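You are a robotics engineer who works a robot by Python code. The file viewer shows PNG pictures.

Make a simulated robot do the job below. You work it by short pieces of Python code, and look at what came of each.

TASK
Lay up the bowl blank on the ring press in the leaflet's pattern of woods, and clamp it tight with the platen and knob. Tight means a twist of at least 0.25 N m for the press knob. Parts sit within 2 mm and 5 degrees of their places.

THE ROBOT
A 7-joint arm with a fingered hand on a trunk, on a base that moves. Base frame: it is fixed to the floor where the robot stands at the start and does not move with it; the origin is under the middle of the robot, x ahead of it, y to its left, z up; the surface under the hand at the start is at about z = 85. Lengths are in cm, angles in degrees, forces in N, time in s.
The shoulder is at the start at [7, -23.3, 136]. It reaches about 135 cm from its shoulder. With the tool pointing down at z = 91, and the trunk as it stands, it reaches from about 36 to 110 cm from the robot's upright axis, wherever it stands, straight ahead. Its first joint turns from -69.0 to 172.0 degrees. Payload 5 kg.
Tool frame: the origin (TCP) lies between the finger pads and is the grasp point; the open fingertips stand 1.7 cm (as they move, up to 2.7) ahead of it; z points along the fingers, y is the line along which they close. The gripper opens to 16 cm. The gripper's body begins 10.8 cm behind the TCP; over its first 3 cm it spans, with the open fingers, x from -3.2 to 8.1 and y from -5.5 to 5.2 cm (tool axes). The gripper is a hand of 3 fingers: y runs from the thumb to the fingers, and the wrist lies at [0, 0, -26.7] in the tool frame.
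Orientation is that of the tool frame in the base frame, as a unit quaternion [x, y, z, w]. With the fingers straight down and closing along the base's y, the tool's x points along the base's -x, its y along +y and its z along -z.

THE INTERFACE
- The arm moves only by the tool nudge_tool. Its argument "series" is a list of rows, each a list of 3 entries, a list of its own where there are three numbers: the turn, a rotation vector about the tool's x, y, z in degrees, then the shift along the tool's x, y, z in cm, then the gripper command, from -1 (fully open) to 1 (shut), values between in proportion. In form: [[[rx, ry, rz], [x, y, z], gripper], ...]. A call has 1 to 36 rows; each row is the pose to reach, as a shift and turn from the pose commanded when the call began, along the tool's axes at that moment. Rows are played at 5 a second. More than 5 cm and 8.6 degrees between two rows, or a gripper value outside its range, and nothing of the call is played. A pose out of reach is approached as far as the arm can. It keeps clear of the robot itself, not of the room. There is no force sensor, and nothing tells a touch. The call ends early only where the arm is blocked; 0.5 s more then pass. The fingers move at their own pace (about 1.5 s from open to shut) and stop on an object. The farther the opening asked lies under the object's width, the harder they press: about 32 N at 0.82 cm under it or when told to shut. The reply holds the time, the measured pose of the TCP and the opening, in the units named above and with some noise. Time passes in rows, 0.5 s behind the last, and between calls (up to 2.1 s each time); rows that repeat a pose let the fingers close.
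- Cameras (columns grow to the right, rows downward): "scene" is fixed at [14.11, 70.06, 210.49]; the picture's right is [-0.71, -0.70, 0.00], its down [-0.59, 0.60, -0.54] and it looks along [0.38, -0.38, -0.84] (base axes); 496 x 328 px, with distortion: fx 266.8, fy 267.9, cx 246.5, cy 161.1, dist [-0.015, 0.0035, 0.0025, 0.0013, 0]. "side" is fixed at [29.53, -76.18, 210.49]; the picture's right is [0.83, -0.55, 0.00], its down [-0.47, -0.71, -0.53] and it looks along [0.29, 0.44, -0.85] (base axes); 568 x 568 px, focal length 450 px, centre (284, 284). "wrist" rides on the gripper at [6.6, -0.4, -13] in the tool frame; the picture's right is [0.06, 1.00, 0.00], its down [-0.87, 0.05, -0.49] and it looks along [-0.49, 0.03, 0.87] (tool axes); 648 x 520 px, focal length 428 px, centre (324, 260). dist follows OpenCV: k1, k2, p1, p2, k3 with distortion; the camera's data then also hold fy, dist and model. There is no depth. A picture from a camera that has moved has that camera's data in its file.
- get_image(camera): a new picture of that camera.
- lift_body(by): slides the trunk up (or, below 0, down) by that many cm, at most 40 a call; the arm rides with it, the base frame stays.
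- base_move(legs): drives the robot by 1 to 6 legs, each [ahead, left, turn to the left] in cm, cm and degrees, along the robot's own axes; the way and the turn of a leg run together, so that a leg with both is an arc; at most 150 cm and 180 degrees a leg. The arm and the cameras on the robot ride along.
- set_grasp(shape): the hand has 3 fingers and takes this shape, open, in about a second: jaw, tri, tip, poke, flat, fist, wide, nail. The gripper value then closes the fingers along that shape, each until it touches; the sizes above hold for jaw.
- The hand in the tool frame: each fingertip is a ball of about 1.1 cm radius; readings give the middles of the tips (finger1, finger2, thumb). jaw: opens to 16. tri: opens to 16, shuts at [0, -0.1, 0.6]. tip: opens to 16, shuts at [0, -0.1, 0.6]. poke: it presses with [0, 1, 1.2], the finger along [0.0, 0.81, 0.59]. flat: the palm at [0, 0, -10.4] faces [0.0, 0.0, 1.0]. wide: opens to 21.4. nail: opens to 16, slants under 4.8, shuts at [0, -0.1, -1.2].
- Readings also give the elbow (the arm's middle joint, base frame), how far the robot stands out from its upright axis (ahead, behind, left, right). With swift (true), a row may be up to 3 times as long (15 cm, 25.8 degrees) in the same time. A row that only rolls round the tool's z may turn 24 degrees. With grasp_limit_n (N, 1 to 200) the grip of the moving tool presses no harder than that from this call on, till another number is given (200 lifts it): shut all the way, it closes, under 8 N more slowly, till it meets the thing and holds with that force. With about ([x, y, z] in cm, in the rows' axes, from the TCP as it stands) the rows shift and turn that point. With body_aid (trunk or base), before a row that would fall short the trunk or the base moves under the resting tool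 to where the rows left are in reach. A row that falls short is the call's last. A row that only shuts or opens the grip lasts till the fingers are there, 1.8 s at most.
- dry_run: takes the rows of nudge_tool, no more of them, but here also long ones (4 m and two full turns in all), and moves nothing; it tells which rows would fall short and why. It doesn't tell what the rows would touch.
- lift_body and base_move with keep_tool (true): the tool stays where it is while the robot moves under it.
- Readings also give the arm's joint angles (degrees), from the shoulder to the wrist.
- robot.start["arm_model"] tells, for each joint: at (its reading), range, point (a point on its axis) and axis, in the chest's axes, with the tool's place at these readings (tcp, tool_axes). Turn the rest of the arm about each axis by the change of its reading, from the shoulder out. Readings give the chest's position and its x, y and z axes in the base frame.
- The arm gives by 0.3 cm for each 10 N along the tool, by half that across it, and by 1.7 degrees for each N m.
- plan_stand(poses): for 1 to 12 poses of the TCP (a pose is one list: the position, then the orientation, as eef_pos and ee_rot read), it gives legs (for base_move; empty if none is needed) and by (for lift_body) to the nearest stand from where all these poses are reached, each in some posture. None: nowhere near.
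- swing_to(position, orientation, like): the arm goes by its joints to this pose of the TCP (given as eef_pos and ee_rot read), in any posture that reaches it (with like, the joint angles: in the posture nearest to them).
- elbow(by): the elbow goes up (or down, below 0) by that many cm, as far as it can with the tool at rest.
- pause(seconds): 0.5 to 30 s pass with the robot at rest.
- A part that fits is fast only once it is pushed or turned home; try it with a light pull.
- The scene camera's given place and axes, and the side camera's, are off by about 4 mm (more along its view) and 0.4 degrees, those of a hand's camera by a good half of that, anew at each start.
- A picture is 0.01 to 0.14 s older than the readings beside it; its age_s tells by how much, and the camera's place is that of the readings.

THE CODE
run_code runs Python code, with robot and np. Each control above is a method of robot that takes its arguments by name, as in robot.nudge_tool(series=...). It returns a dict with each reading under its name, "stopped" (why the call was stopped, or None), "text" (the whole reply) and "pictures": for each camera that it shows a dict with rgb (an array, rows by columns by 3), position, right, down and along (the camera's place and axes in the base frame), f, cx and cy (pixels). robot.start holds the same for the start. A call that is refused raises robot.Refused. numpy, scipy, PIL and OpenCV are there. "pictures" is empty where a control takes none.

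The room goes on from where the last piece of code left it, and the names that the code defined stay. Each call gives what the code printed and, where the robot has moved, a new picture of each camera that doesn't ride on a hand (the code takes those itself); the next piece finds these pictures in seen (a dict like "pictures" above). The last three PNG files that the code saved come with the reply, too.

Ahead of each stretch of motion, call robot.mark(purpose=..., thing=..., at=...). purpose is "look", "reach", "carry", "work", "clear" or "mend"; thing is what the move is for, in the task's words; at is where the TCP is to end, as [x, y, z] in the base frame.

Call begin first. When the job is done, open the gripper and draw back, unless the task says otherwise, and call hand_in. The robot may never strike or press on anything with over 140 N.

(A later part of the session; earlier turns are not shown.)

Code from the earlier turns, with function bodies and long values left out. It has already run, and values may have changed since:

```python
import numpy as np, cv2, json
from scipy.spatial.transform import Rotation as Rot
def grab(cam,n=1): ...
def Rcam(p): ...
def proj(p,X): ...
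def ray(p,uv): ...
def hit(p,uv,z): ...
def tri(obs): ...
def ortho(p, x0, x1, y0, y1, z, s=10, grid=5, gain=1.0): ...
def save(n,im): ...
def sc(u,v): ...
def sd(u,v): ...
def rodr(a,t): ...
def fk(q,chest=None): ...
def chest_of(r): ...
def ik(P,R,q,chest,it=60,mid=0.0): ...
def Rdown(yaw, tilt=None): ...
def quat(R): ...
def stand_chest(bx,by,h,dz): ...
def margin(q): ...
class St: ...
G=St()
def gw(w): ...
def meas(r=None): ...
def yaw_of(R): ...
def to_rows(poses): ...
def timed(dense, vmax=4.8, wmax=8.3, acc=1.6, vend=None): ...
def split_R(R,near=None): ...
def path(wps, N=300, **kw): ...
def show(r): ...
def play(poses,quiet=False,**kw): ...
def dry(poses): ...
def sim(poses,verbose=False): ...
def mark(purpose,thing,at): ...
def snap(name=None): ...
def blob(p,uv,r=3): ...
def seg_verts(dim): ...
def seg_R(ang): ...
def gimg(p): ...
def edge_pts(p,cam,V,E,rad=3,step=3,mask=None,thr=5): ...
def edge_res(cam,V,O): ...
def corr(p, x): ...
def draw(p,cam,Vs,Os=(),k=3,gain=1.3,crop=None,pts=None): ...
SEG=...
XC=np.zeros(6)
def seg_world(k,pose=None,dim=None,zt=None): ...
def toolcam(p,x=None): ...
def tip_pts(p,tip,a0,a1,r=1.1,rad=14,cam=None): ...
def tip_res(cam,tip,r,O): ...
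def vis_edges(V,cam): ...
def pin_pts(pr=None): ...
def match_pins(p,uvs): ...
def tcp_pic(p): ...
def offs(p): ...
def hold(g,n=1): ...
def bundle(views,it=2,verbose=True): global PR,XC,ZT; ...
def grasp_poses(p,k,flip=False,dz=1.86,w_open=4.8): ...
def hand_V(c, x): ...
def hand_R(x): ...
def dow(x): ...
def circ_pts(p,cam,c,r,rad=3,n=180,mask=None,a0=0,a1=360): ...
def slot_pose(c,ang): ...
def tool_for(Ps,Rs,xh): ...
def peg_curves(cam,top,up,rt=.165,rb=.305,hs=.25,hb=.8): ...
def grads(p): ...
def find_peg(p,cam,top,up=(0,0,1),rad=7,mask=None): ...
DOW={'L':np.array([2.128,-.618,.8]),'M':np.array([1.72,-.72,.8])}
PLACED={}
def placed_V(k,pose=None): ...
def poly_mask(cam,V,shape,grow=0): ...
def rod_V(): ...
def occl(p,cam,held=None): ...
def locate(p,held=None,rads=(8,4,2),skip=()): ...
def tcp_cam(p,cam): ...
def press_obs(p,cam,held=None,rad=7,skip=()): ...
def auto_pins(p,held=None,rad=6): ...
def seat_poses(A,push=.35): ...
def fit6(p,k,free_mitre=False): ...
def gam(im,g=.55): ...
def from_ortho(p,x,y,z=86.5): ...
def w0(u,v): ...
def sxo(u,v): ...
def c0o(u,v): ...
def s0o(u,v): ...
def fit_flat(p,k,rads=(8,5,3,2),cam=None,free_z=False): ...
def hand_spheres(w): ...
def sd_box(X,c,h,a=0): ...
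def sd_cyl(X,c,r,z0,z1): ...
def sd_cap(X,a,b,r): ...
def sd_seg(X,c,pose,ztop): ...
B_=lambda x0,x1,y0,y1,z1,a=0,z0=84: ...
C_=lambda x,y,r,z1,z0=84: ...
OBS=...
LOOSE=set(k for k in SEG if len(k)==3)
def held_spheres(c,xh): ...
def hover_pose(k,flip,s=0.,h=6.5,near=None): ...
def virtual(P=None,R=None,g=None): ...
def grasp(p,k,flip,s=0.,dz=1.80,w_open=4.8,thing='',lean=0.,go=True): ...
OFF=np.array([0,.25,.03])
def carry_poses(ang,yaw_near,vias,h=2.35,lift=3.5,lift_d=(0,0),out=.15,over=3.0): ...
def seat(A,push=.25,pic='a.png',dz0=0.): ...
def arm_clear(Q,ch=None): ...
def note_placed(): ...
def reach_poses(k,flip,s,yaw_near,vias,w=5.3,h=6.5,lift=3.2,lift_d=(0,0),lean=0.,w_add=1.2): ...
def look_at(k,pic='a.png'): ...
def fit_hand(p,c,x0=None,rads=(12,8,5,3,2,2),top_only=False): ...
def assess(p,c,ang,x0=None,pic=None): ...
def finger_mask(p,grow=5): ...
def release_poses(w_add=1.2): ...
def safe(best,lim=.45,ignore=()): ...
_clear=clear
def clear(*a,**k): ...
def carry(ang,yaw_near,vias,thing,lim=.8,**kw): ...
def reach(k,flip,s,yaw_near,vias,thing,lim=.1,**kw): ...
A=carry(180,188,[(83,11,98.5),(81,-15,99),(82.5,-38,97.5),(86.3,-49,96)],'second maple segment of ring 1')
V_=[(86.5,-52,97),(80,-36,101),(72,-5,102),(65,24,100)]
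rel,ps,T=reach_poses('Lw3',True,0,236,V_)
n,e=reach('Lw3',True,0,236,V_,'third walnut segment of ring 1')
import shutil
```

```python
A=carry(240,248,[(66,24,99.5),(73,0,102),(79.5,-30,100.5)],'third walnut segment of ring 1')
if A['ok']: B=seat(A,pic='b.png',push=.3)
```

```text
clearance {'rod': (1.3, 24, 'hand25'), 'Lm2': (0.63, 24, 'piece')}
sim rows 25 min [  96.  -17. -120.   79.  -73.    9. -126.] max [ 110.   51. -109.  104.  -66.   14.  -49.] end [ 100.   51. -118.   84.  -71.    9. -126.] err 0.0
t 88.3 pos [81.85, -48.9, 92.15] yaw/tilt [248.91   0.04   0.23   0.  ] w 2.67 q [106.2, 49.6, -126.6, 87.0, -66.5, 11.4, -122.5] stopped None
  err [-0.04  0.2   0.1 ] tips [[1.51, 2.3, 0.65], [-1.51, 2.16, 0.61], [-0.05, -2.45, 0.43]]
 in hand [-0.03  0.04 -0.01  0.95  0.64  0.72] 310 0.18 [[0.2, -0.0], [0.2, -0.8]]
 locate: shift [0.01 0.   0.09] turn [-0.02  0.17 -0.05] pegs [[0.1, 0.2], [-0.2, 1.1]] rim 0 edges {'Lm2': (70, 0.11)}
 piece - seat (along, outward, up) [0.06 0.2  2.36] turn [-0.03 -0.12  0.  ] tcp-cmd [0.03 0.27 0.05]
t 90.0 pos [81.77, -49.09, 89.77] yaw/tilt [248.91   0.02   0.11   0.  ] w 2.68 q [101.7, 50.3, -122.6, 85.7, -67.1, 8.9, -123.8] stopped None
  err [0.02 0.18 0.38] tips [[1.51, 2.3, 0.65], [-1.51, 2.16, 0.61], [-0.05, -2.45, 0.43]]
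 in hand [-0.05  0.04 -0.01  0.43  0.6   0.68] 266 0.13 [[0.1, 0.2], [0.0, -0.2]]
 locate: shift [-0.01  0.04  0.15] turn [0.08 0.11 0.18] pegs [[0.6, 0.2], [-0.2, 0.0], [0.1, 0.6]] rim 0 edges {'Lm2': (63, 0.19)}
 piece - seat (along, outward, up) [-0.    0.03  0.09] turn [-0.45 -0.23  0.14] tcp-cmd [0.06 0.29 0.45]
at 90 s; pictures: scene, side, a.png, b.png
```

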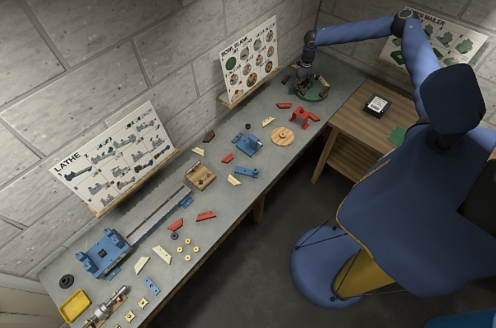

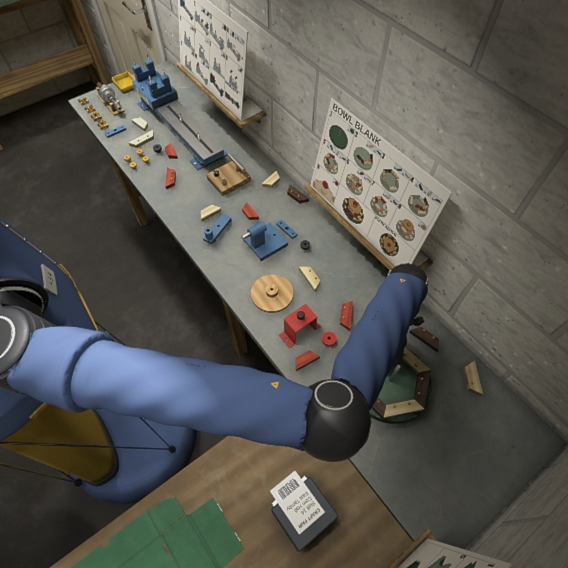

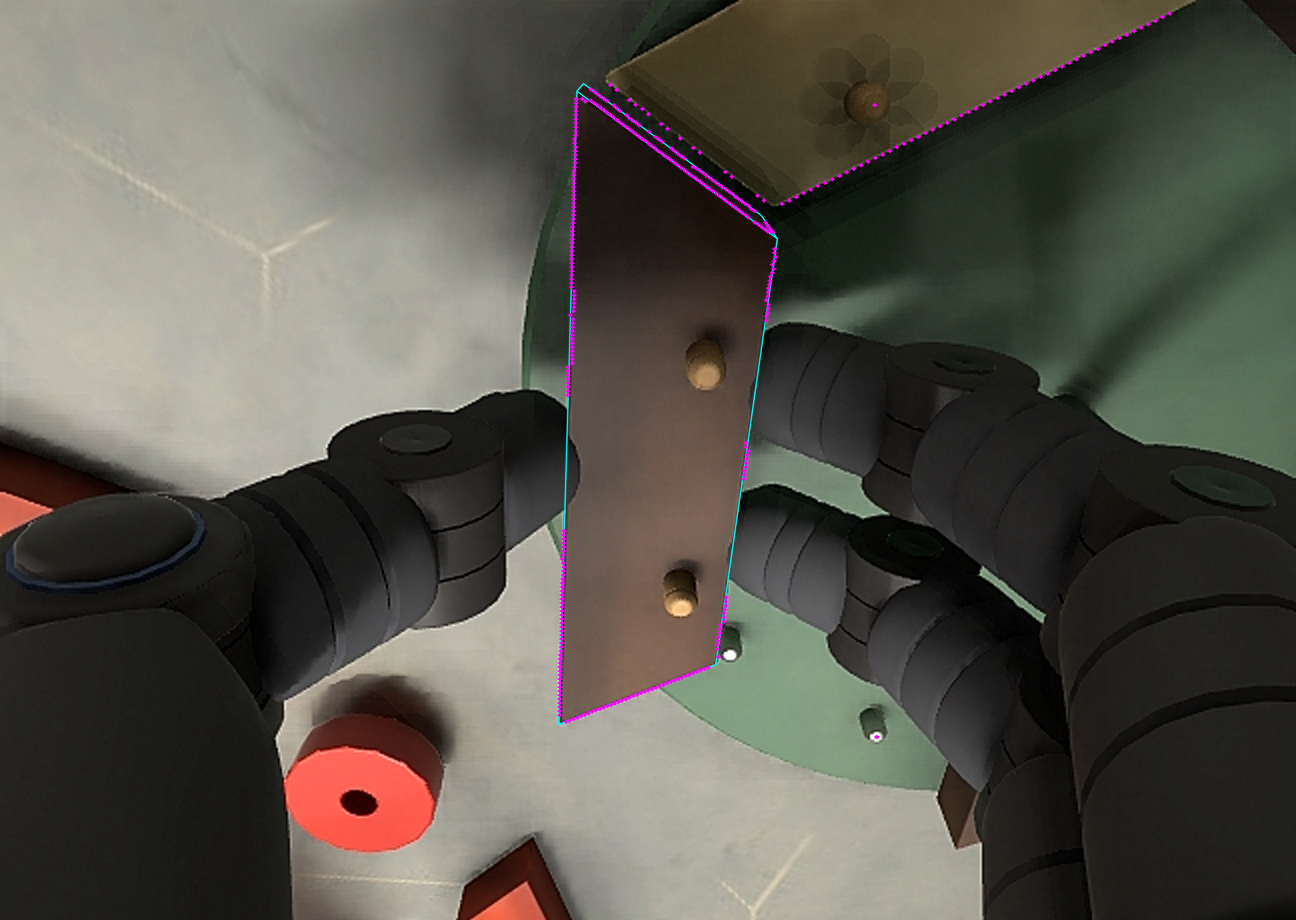

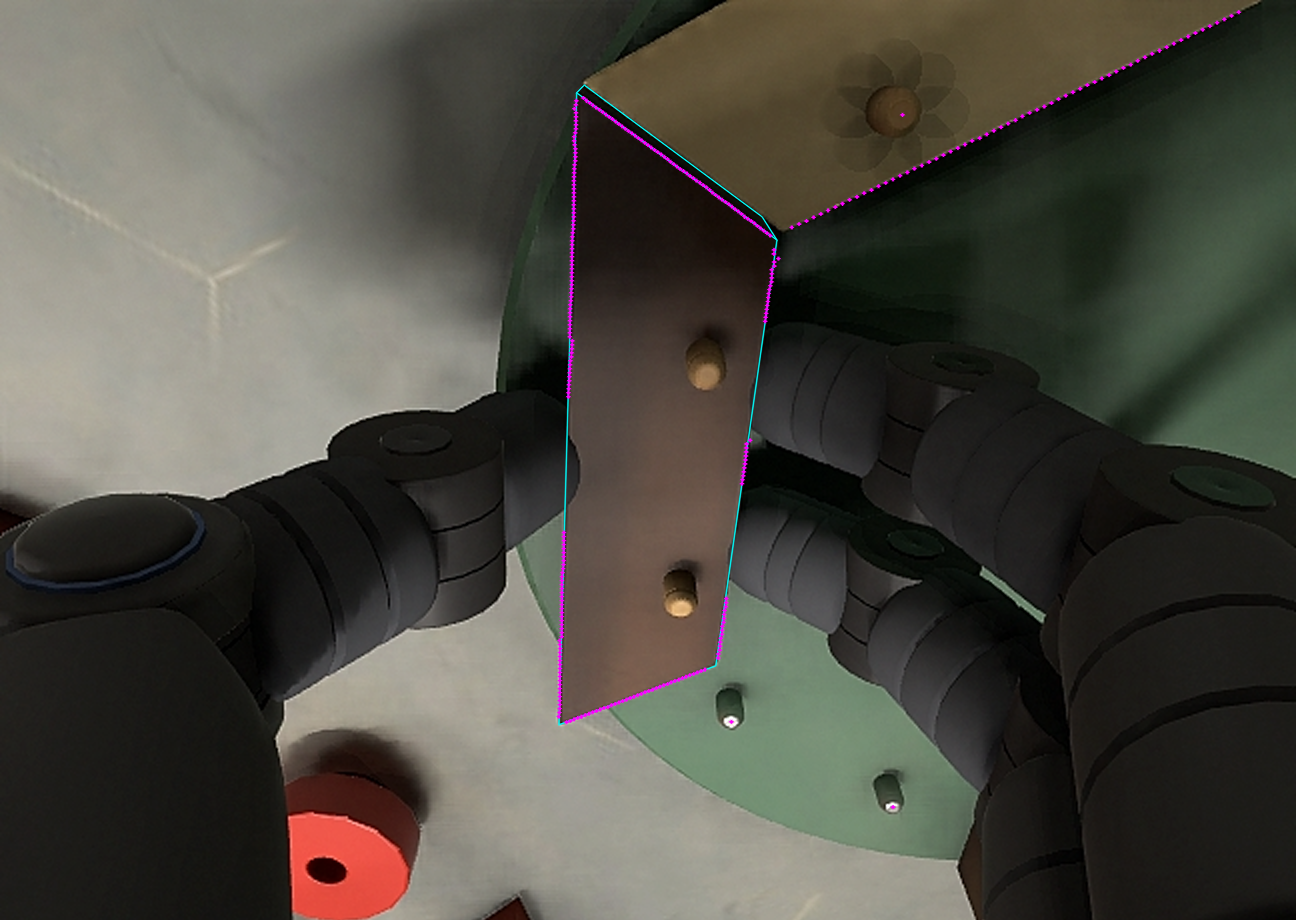

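```python
note_placed()
def resync(r):
    G.r=r; P,R=meas(r); G.P=P-OFF; G.R=R; G.yaw=split_R(R,G.yaw)[0]; show(r)
mark('clear',G.thing,G.P+[0,0,15]); play(release_poses(),quiet=True)
P0=G.P.copy(); R0=G.R.copy()
r=robot.lift_body(by=15); G.r=r; show(r); print(meas(r)[0]-P0); G.P=P0+[0,0,15]
print(r['text'])
ps=path([((78,-20,104),160,None,gw(5)),((76.5,12,101),57,None,gw(5.3))]); clear(ps,lim=4); arm_clear(sim(ps))
W=snap('ring1 five'); save('a.png',draw(W,corr(W,XC),[placed_V(k) for k in PLACED],k=2))
```

```text
t 94.2 pos [81.79, -49.14, 104.61] yaw/tilt [248.91   0.44   0.5    0.  ] w 4.31 q [101.9, 50.3, -122.8, 85.6, -67.2, 9.6, -123.9] stopped None
[ 0.04  0.13 14.87]
time_s: 94.2
eef_pos: [81.79, -49.14, 104.61]
ee_rot: [0.983, -0.183, -0.005, -0.003]
gripper_width: 4.31
shape: jaw
fingertips: [[1.49, 3.27, 0.63], [-1.46, 3.03, 0.59], [0.02, -3.28, 0.46]]
joint angles: [101.9, 50.3, -122.8, 85.6, -67.2, 9.6, -123.9]
elbow: [44.72, -64.46, 156.96]
trunk travel left (down, up): [-90.0, 4.0]
robot x, y, heading: [-0.02, -0.06, -0.0]
stands out: [90.8, 28.0, 28.0, 75.0]
chest position: [0.73, -0.87, 151.03]
chest axes: [[1.0, 0.0, -0.0048], [0.0, 1.0, 0.0052], [0.0048, -0.0052, 1.0]]
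 clearance {'barrel': (3.27, 23, 'hand30')}
sim rows 26 min [  88.    7. -121.   83.  -76.   -1. -122.] max [ 100.   50. -105.   96.  -68.    9.  109.] end [  88.    7. -105.   83.  -75.    0.  109.] err 0.0
 arm {'leaflet': 10.8}
at 94 s; pictures: scene, side, a.png
```

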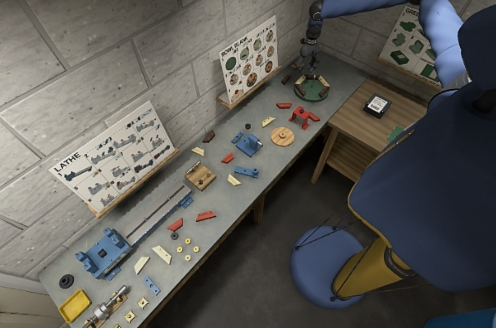

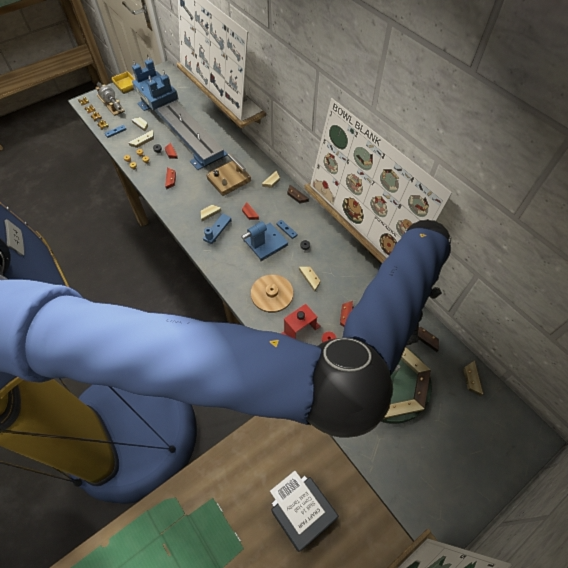

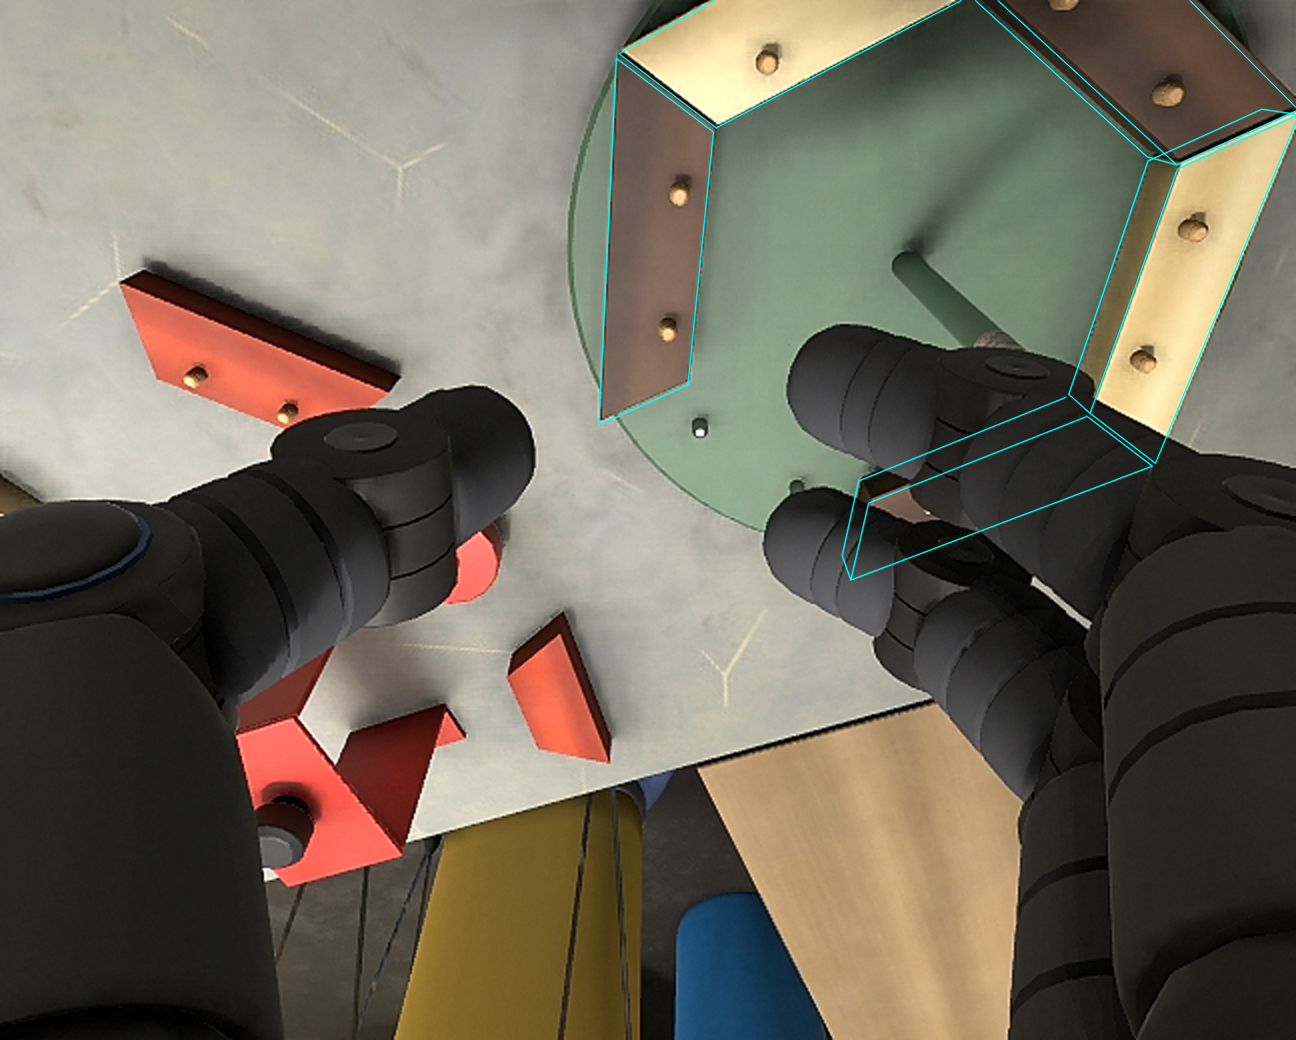

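```python
mark('reach','third maple segment of ring 1',(61.9,75.6,93.3))
play(ps); print(G.r['elbow'])
r=robot.base_move(legs=[[15.5,12.8,40]]); resync(r); print(r['text'])
W=snap('after base'); save('a.png',draw(W,corr(W,XC),[seg_world(k) for k in('Lm3','Sr3','Sm3')],k=2,gain=1))
```

```text
t 99.9 pos [76.34, 12.13, 101.16] yaw/tilt [57.23  0.21  0.3   0.  ] w 5.3 q [93.0, 5.9, -111.6, 85.5, -68.9, 4.6, 112.5] stopped None
  err [-0.16  0.13  0.16] tips [[1.51, 3.57, 0.63], [-1.48, 3.58, 0.63], [0.08, -3.78, 0.39]]
[63.35, -25.8, 152.44]
t 102.6 pos [61.0, 75.48, 101.09] yaw/tilt [96.88  0.    0.    0.  ] w 5.3 q [92.9, 5.9, -111.5, 85.5, -69.0, 4.2, 113.1] stopped None
time_s: 102.6
eef_pos: [61.0, 75.48, 101.09]
ee_rot: [-0.06, 0.998, 0.0, 0.0]
gripper_width: 5.3
shape: jaw
fingertips: [[1.51, 3.57, 0.63], [-1.48, 3.58, 0.63], [0.08, -3.78, 0.39]]
joint angles: [92.9, 5.9, -111.5, 85.5, -69.0, 4.2, 113.1]
elbow: [74.96, 37.86, 152.66]
trunk travel left (down, up): [-90.0, 4.0]
robot x, y, heading: [9.74, 16.75, 40.1]
stands out: [83.3, 28.0, 28.0, 34.4]
chest position: [10.92, 17.31, 151.05]
chest axes: [[0.7666, 0.6421, -0.0056], [-0.6421, 0.7666, 0.0012], [0.005, 0.0027, 1.0]]
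at 103 s; pictures: scene, side, a.png
```

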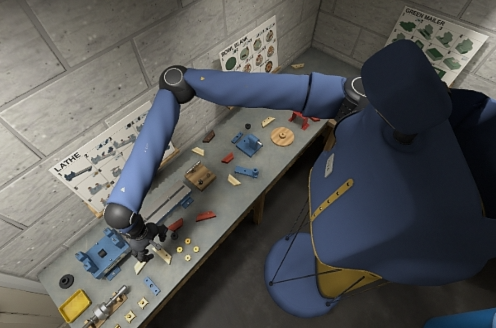

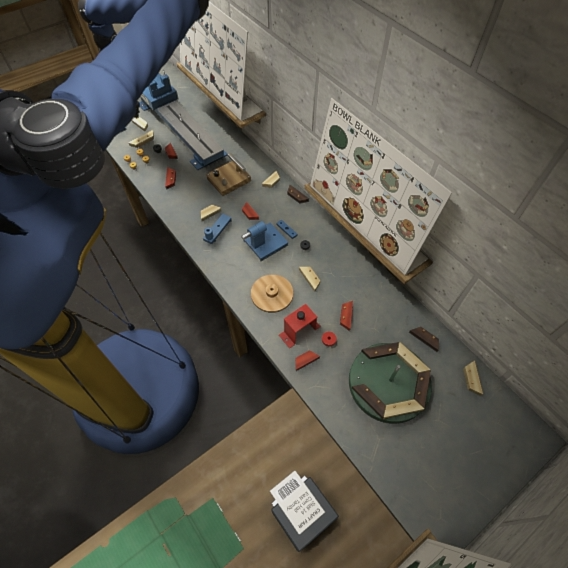

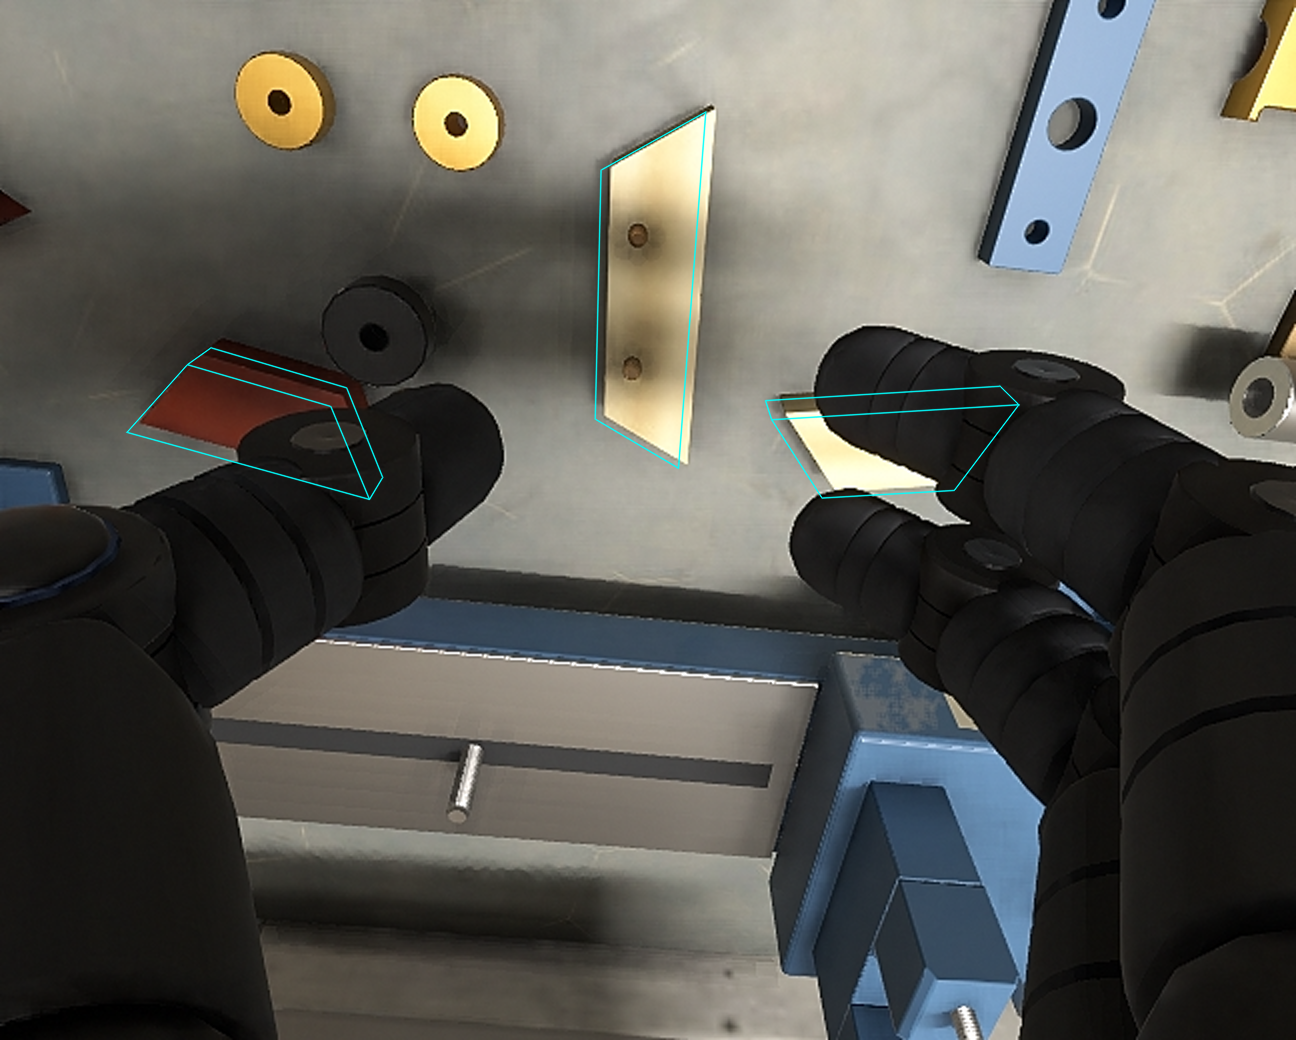

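```python
import re,ast
def dry_tips(shift):
    r=robot.dry_run(series=[[[0,0,0],[float(v) for v in shift],G.g]]); t=r['text']
    if 'every row is in reach' not in t: return None
    return np.array(ast.literal_eval(re.search(r'\(base frame\): (\[\[.*?\]\])',t).group(1))).mean(0)
def rezero(world_shifts):
    A=[];B=[]
    for s in world_shifts:
        st_=G.R.T@np.array(s,float); X=dry_tips(st_)
        if X is not None: A.append(st_);B.append(X)
    A=np.array(A);B=np.array(B); R,_=Rot.align_vectors(B-B.mean(0),A-A.mean(0)); R=R.as_matrix()
    P=(B-A@R.T).mean(0)-R@np.array(G.r['fingertips']).mean(0)
    print(len(A),'res',np.abs(B-A@R.T-(B-A@R.T).mean(0)).max(),'dP',P-G.P,'dR',np.degrees(Rot.from_matrix(R@G.R.T).as_rotvec()))
    return P,R
P_,R_=rezero([(0,0,0),(0,0,-14),(-20,0,0),(15,-20,-10),(25,-60,0),(20,-100,-10),(10,-130,0),(25,-120,-12)])
print(meas()[0]-P_,tcp_pic(W)[0]-P_)
```

```text
8 res 0.036494527161366364 dP [-0.13  0.17  0.06] dR [ 0.04 -0.11 -0.07]
[ 0.13  0.08 -0.03] [-0.08  0.18 -0.03]
at 103 s; pictures: scene, side
```

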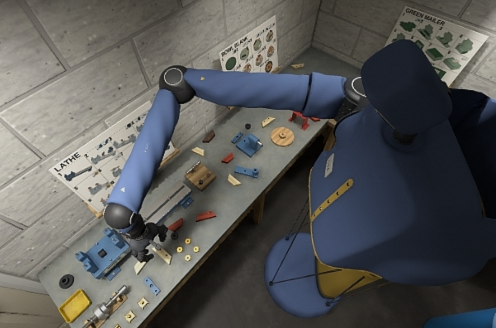

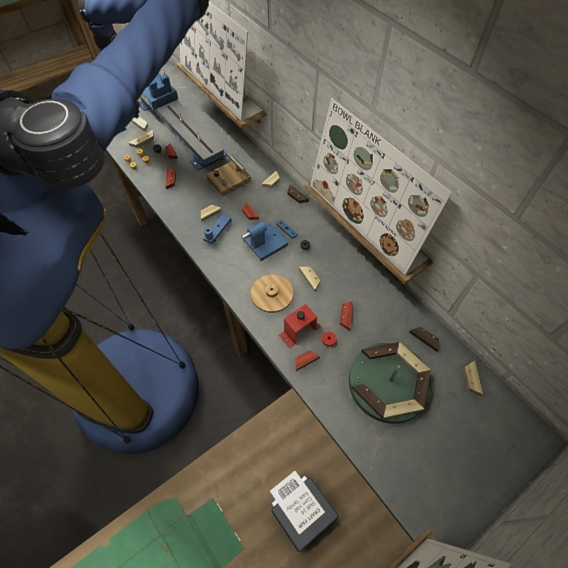

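```python
G.P,G.R=P_,R_; OFF=np.array([0,.08,0.]); W['cmd']=(G.P.copy(),G.R.copy())
for k in('Lm3','Sr3','Sm3'):
    x,O,e=fit_flat(W,k,rads=(10,6,4,2)); print(k,x,len(O),e); SEG[k]=list(x[:3])
cam=corr(W,XC); print('knob',hit(cam,np.array([374,338])/2,88.2),'nuts',hit(cam,np.array([[280,102],[456,124]])/2,87.8))
save('b.png',draw(W,cam,[seg_world(k) for k in('Lm3','Sr3','Sm3')],k=2,gain=1))
G.thing='third maple segment of ring 1'
xh=grasp(W,'Lm3',False,0,w_open=4.8,thing=G.thing)
```

```text
Lm3 [61.72 75.87 97.4  -0.  ] 112 0.11233696205996946
Sr3 [ 68.34  63.22 -22.44   0.  ] 24 0.7180925296115459
Sm3 [ 65.15  85.4  194.58  -0.  ] 13 0.05231857169091114
knob [63.99 67.5  88.2 ] nuts [[57.86 64.69 87.8 ]
 [57.55 69.5  87.8 ]]
 clearance {'Sm3': (1.03, 6, 'hand18'), 'Lm3': (0.64, 6, 'hand0')}
t 105.4 pos [61.86, 75.76, 86.89] yaw/tilt [97.22  0.    0.    0.  ] w 2.84 q [83.5, 3.2, -116.5, 75.6, -62.4, -0.2, 106.7] stopped None
  err [0.07 0.01 0.02] tips [[1.39, 2.42, 0.6], [-1.52, 2.33, 0.47], [-0.05, -2.17, 0.23]]
 in hand [-0.07  0.2  -0.06  1.52  0.07 -0.48] 320 0.14 [[-0.7, -0.8], [-0.7, 0.1]] expected [-0.   -0.06  0.02  0.   -0.    0.  ]
 piece in world [61.89 75.94 86.9 ] tilt [-1.43  0.03  0.2 ]
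at 105 s; pictures: scene, side, b.png, a.png
```

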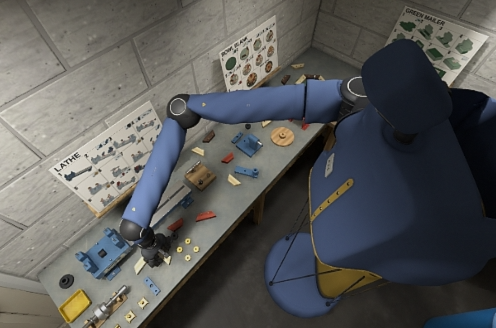

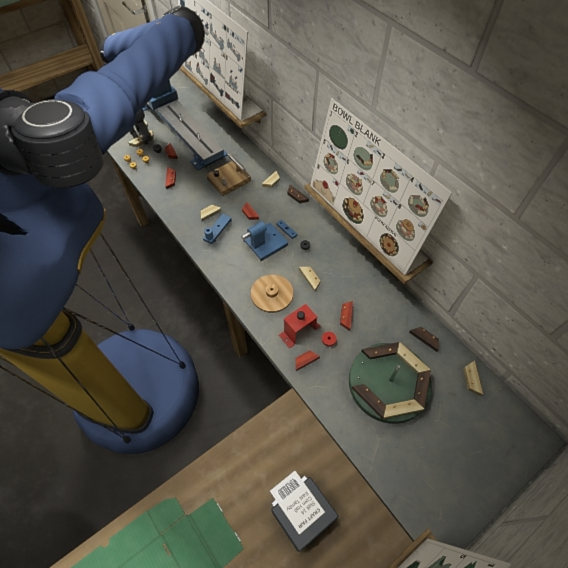

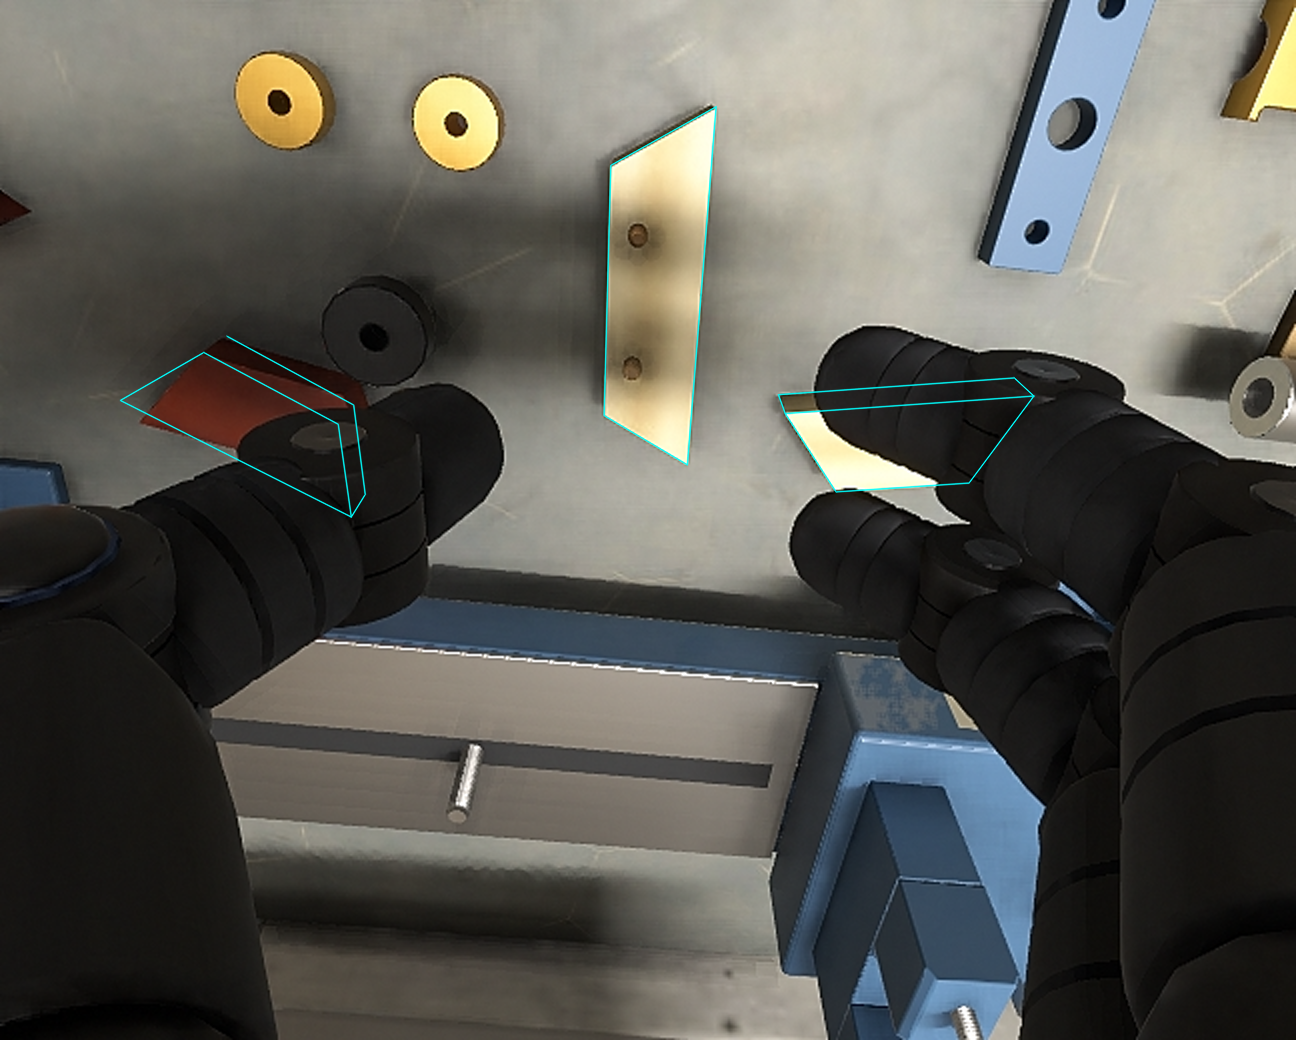

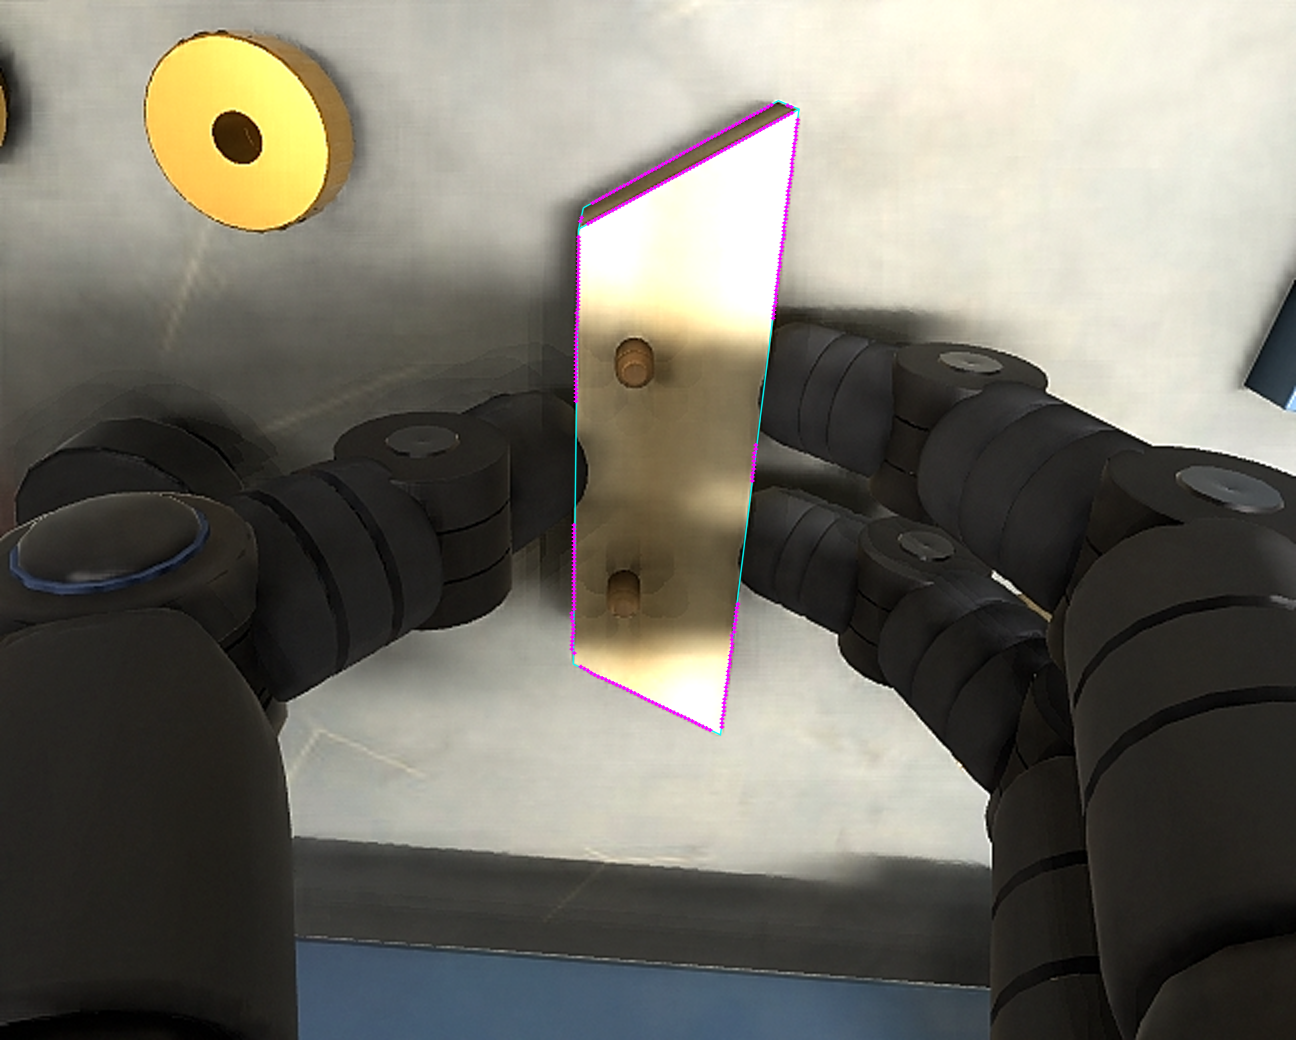

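```python
SEG['Sr3']=[68.2,63.7,-8]; OBS['bknob']=C_(64.0,67.5,1.7,88.4); OBS['nuts']=B_(50.7,59.4,62.9,71,88.1); DOW['L'][1]=-.603
V_=[(65,62,98),(73,30,101),(77.5,3,101.5),(76.5,-30,101)]
ps,T=carry_poses(300,128,V_,out=.2); arm_clear(sim(ps)); dry(ps)
```

```text
clearance {'rod': (0.67, 32, 'hand40'), 'bknob': (1.94, 0, 'hand37'), 'nuts': (1.97, 0, 'hand34'), 'Sm3': (1.45, 0, 'hand19'), 'Lw1': (0.71, 32, 'piece'), 'Lw3': (0.74, 32, 'piece')}
sim rows 33 min [  41.    4. -114.   75.  -75.  -13.  -13.] max [ 91. 121. -93. 129. -22.  12. 107.] end [  41.  115. -110.   98.  -22.   12.  -11.] err 0.0
sim rows 33 min [  41.    4. -114.   75.  -75.  -13.  -13.] max [ 91. 121. -93. 129. -22.  12. 107.] end [  41.  115. -110.   98.  -22.   12.  -11.] err 0.0
 arm {'wall': 7.8, 'leaflet': 6.7, 'leaflet2': 8.8}
33 every row is in reach
fingertips at the last pose, as now bent (base frame): [[70.6, -49.4, 91.4], [73.0, -47.6, 91.5], [74.6, -52.1, 91.7]]
at 105 s; pictures: scene, side
```

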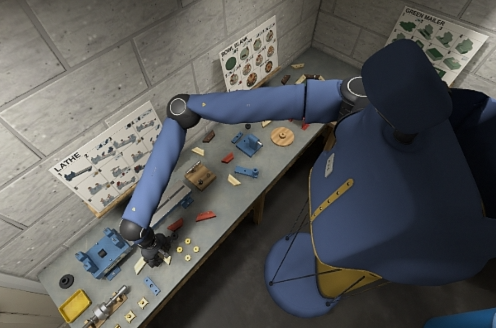

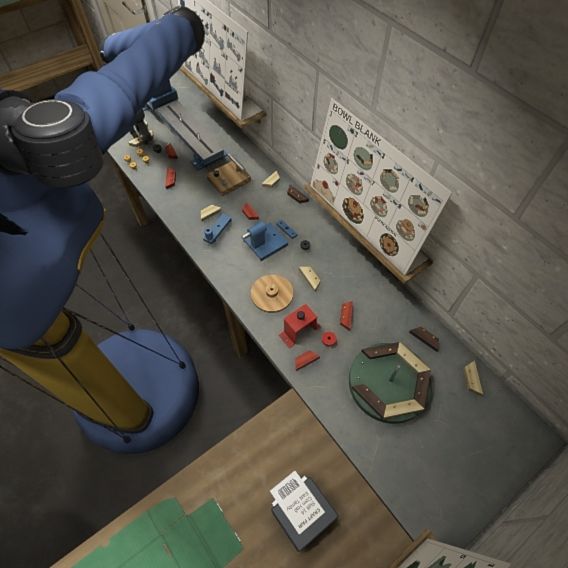

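```python
A=carry(300,128,V_,G.thing,out=.2,lim=.5); print(G.r['elbow'],A['ok'])
```

```text
clearance {'rod': (0.67, 32, 'hand40'), 'bknob': (1.94, 0, 'hand37'), 'nuts': (1.97, 0, 'hand34'), 'Sm3': (1.45, 0, 'hand19'), 'Lw1': (0.71, 32, 'piece'), 'Lw3': (0.74, 32, 'piece')}
sim rows 33 min [  41.    4. -114.   75.  -75.  -13.  -13.] max [ 91. 121. -93. 129. -22.  12. 107.] end [  41.  115. -110.   98.  -22.   12.  -11.] err 0.0
t 113.2 pos [73.18, -50.5, 91.9] yaw/tilt [127.56   0.54   0.55   0.  ] w 2.76 q [93.8, 129.1, -118.2, 95.5, -65.4, -4.5, -31.7] stopped None
  err [-0.09 -0.14 -0.14] tips [[1.42, 2.27, 0.6], [-1.5, 2.45, 0.57], [0.04, -2.21, 0.41]]
 in hand [-0.15  0.17 -0.05  1.68  0.58 -0.62] 317 0.12 [[-0.2, -0.5], [-0.1, -0.0]]
 locate: shift [-0.06 -0.14  0.03] turn [-0.08 -0.13 -0.08] pegs [[1.1, -0.1], [0.0, -0.7], [-0.7, -0.0]] rim 0 edges {'Lw1': (61, 0.54), 'Lw3': (78, 0.21)}
 piece - seat (along, outward, up) [-0.01 -0.    2.22] turn [-0.22  0.52 -0.16] tcp-cmd [ 0.03 -0.11 -0.11]
[34.9, -52.65, 146.84] True
at 113 s; pictures: scene, side, a.png
```

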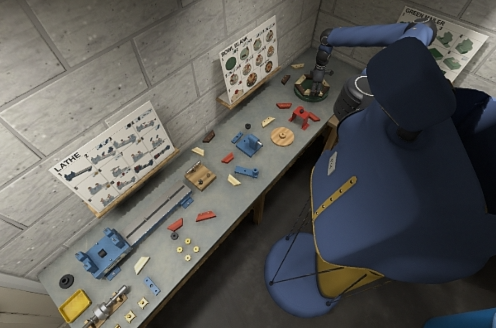

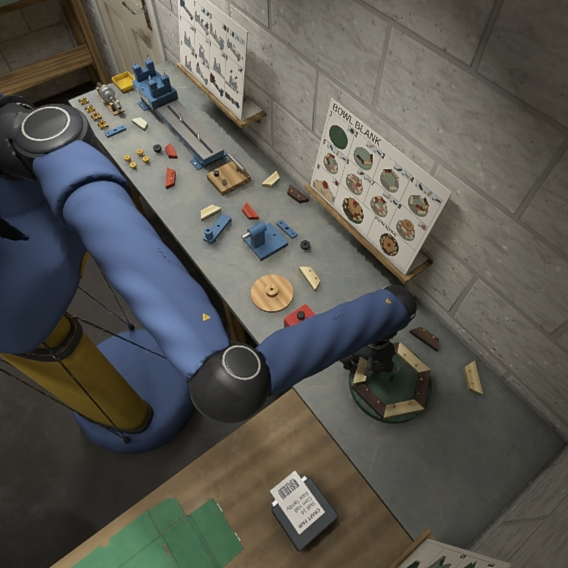

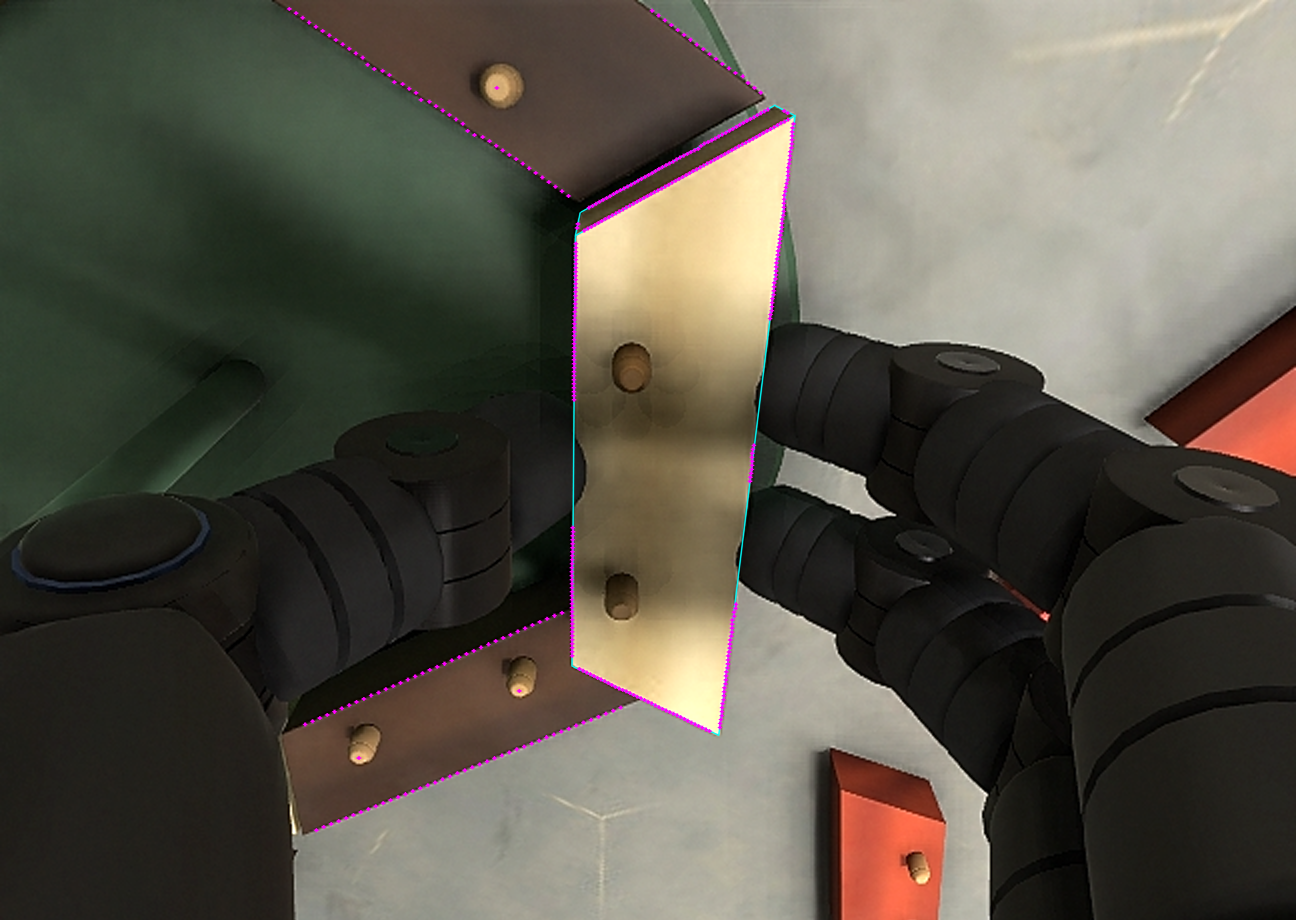

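```python
B=seat(A,pic='b.png',push=.3)
```

```text
t 114.9 pos [73.26, -50.33, 89.77] yaw/tilt [127.7    0.69   0.11   0.  ] w 2.77 q [96.2, 128.7, -121.7, 93.8, -63.2, -5.2, -32.9] stopped None
  err [-0.02  0.02  0.26] tips [[1.42, 2.27, 0.6], [-1.5, 2.45, 0.57], [0.04, -2.21, 0.41]]
 in hand [-0.15  0.17 -0.06  1.89  0.79 -0.62] 261 0.12 [[-0.1, -0.4], [-0.1, 0.1]]
 locate: shift [-0.18  0.01 -0.04] turn [ 0.02 -0.19 -0.33] pegs [[0.4, -0.0], [-0.1, -0.5], [-0.6, 0.0]] rim 0 edges {'Lw1': (65, 0.15), 'Lw3': (87, 0.16)}
 piece - seat (along, outward, up) [0.07 0.03 0.02] turn [-0.49  0.05 -0.24] tcp-cmd [ 0.07 -0.05  0.2 ]
at 115 s; pictures: scene, side, b.png
```

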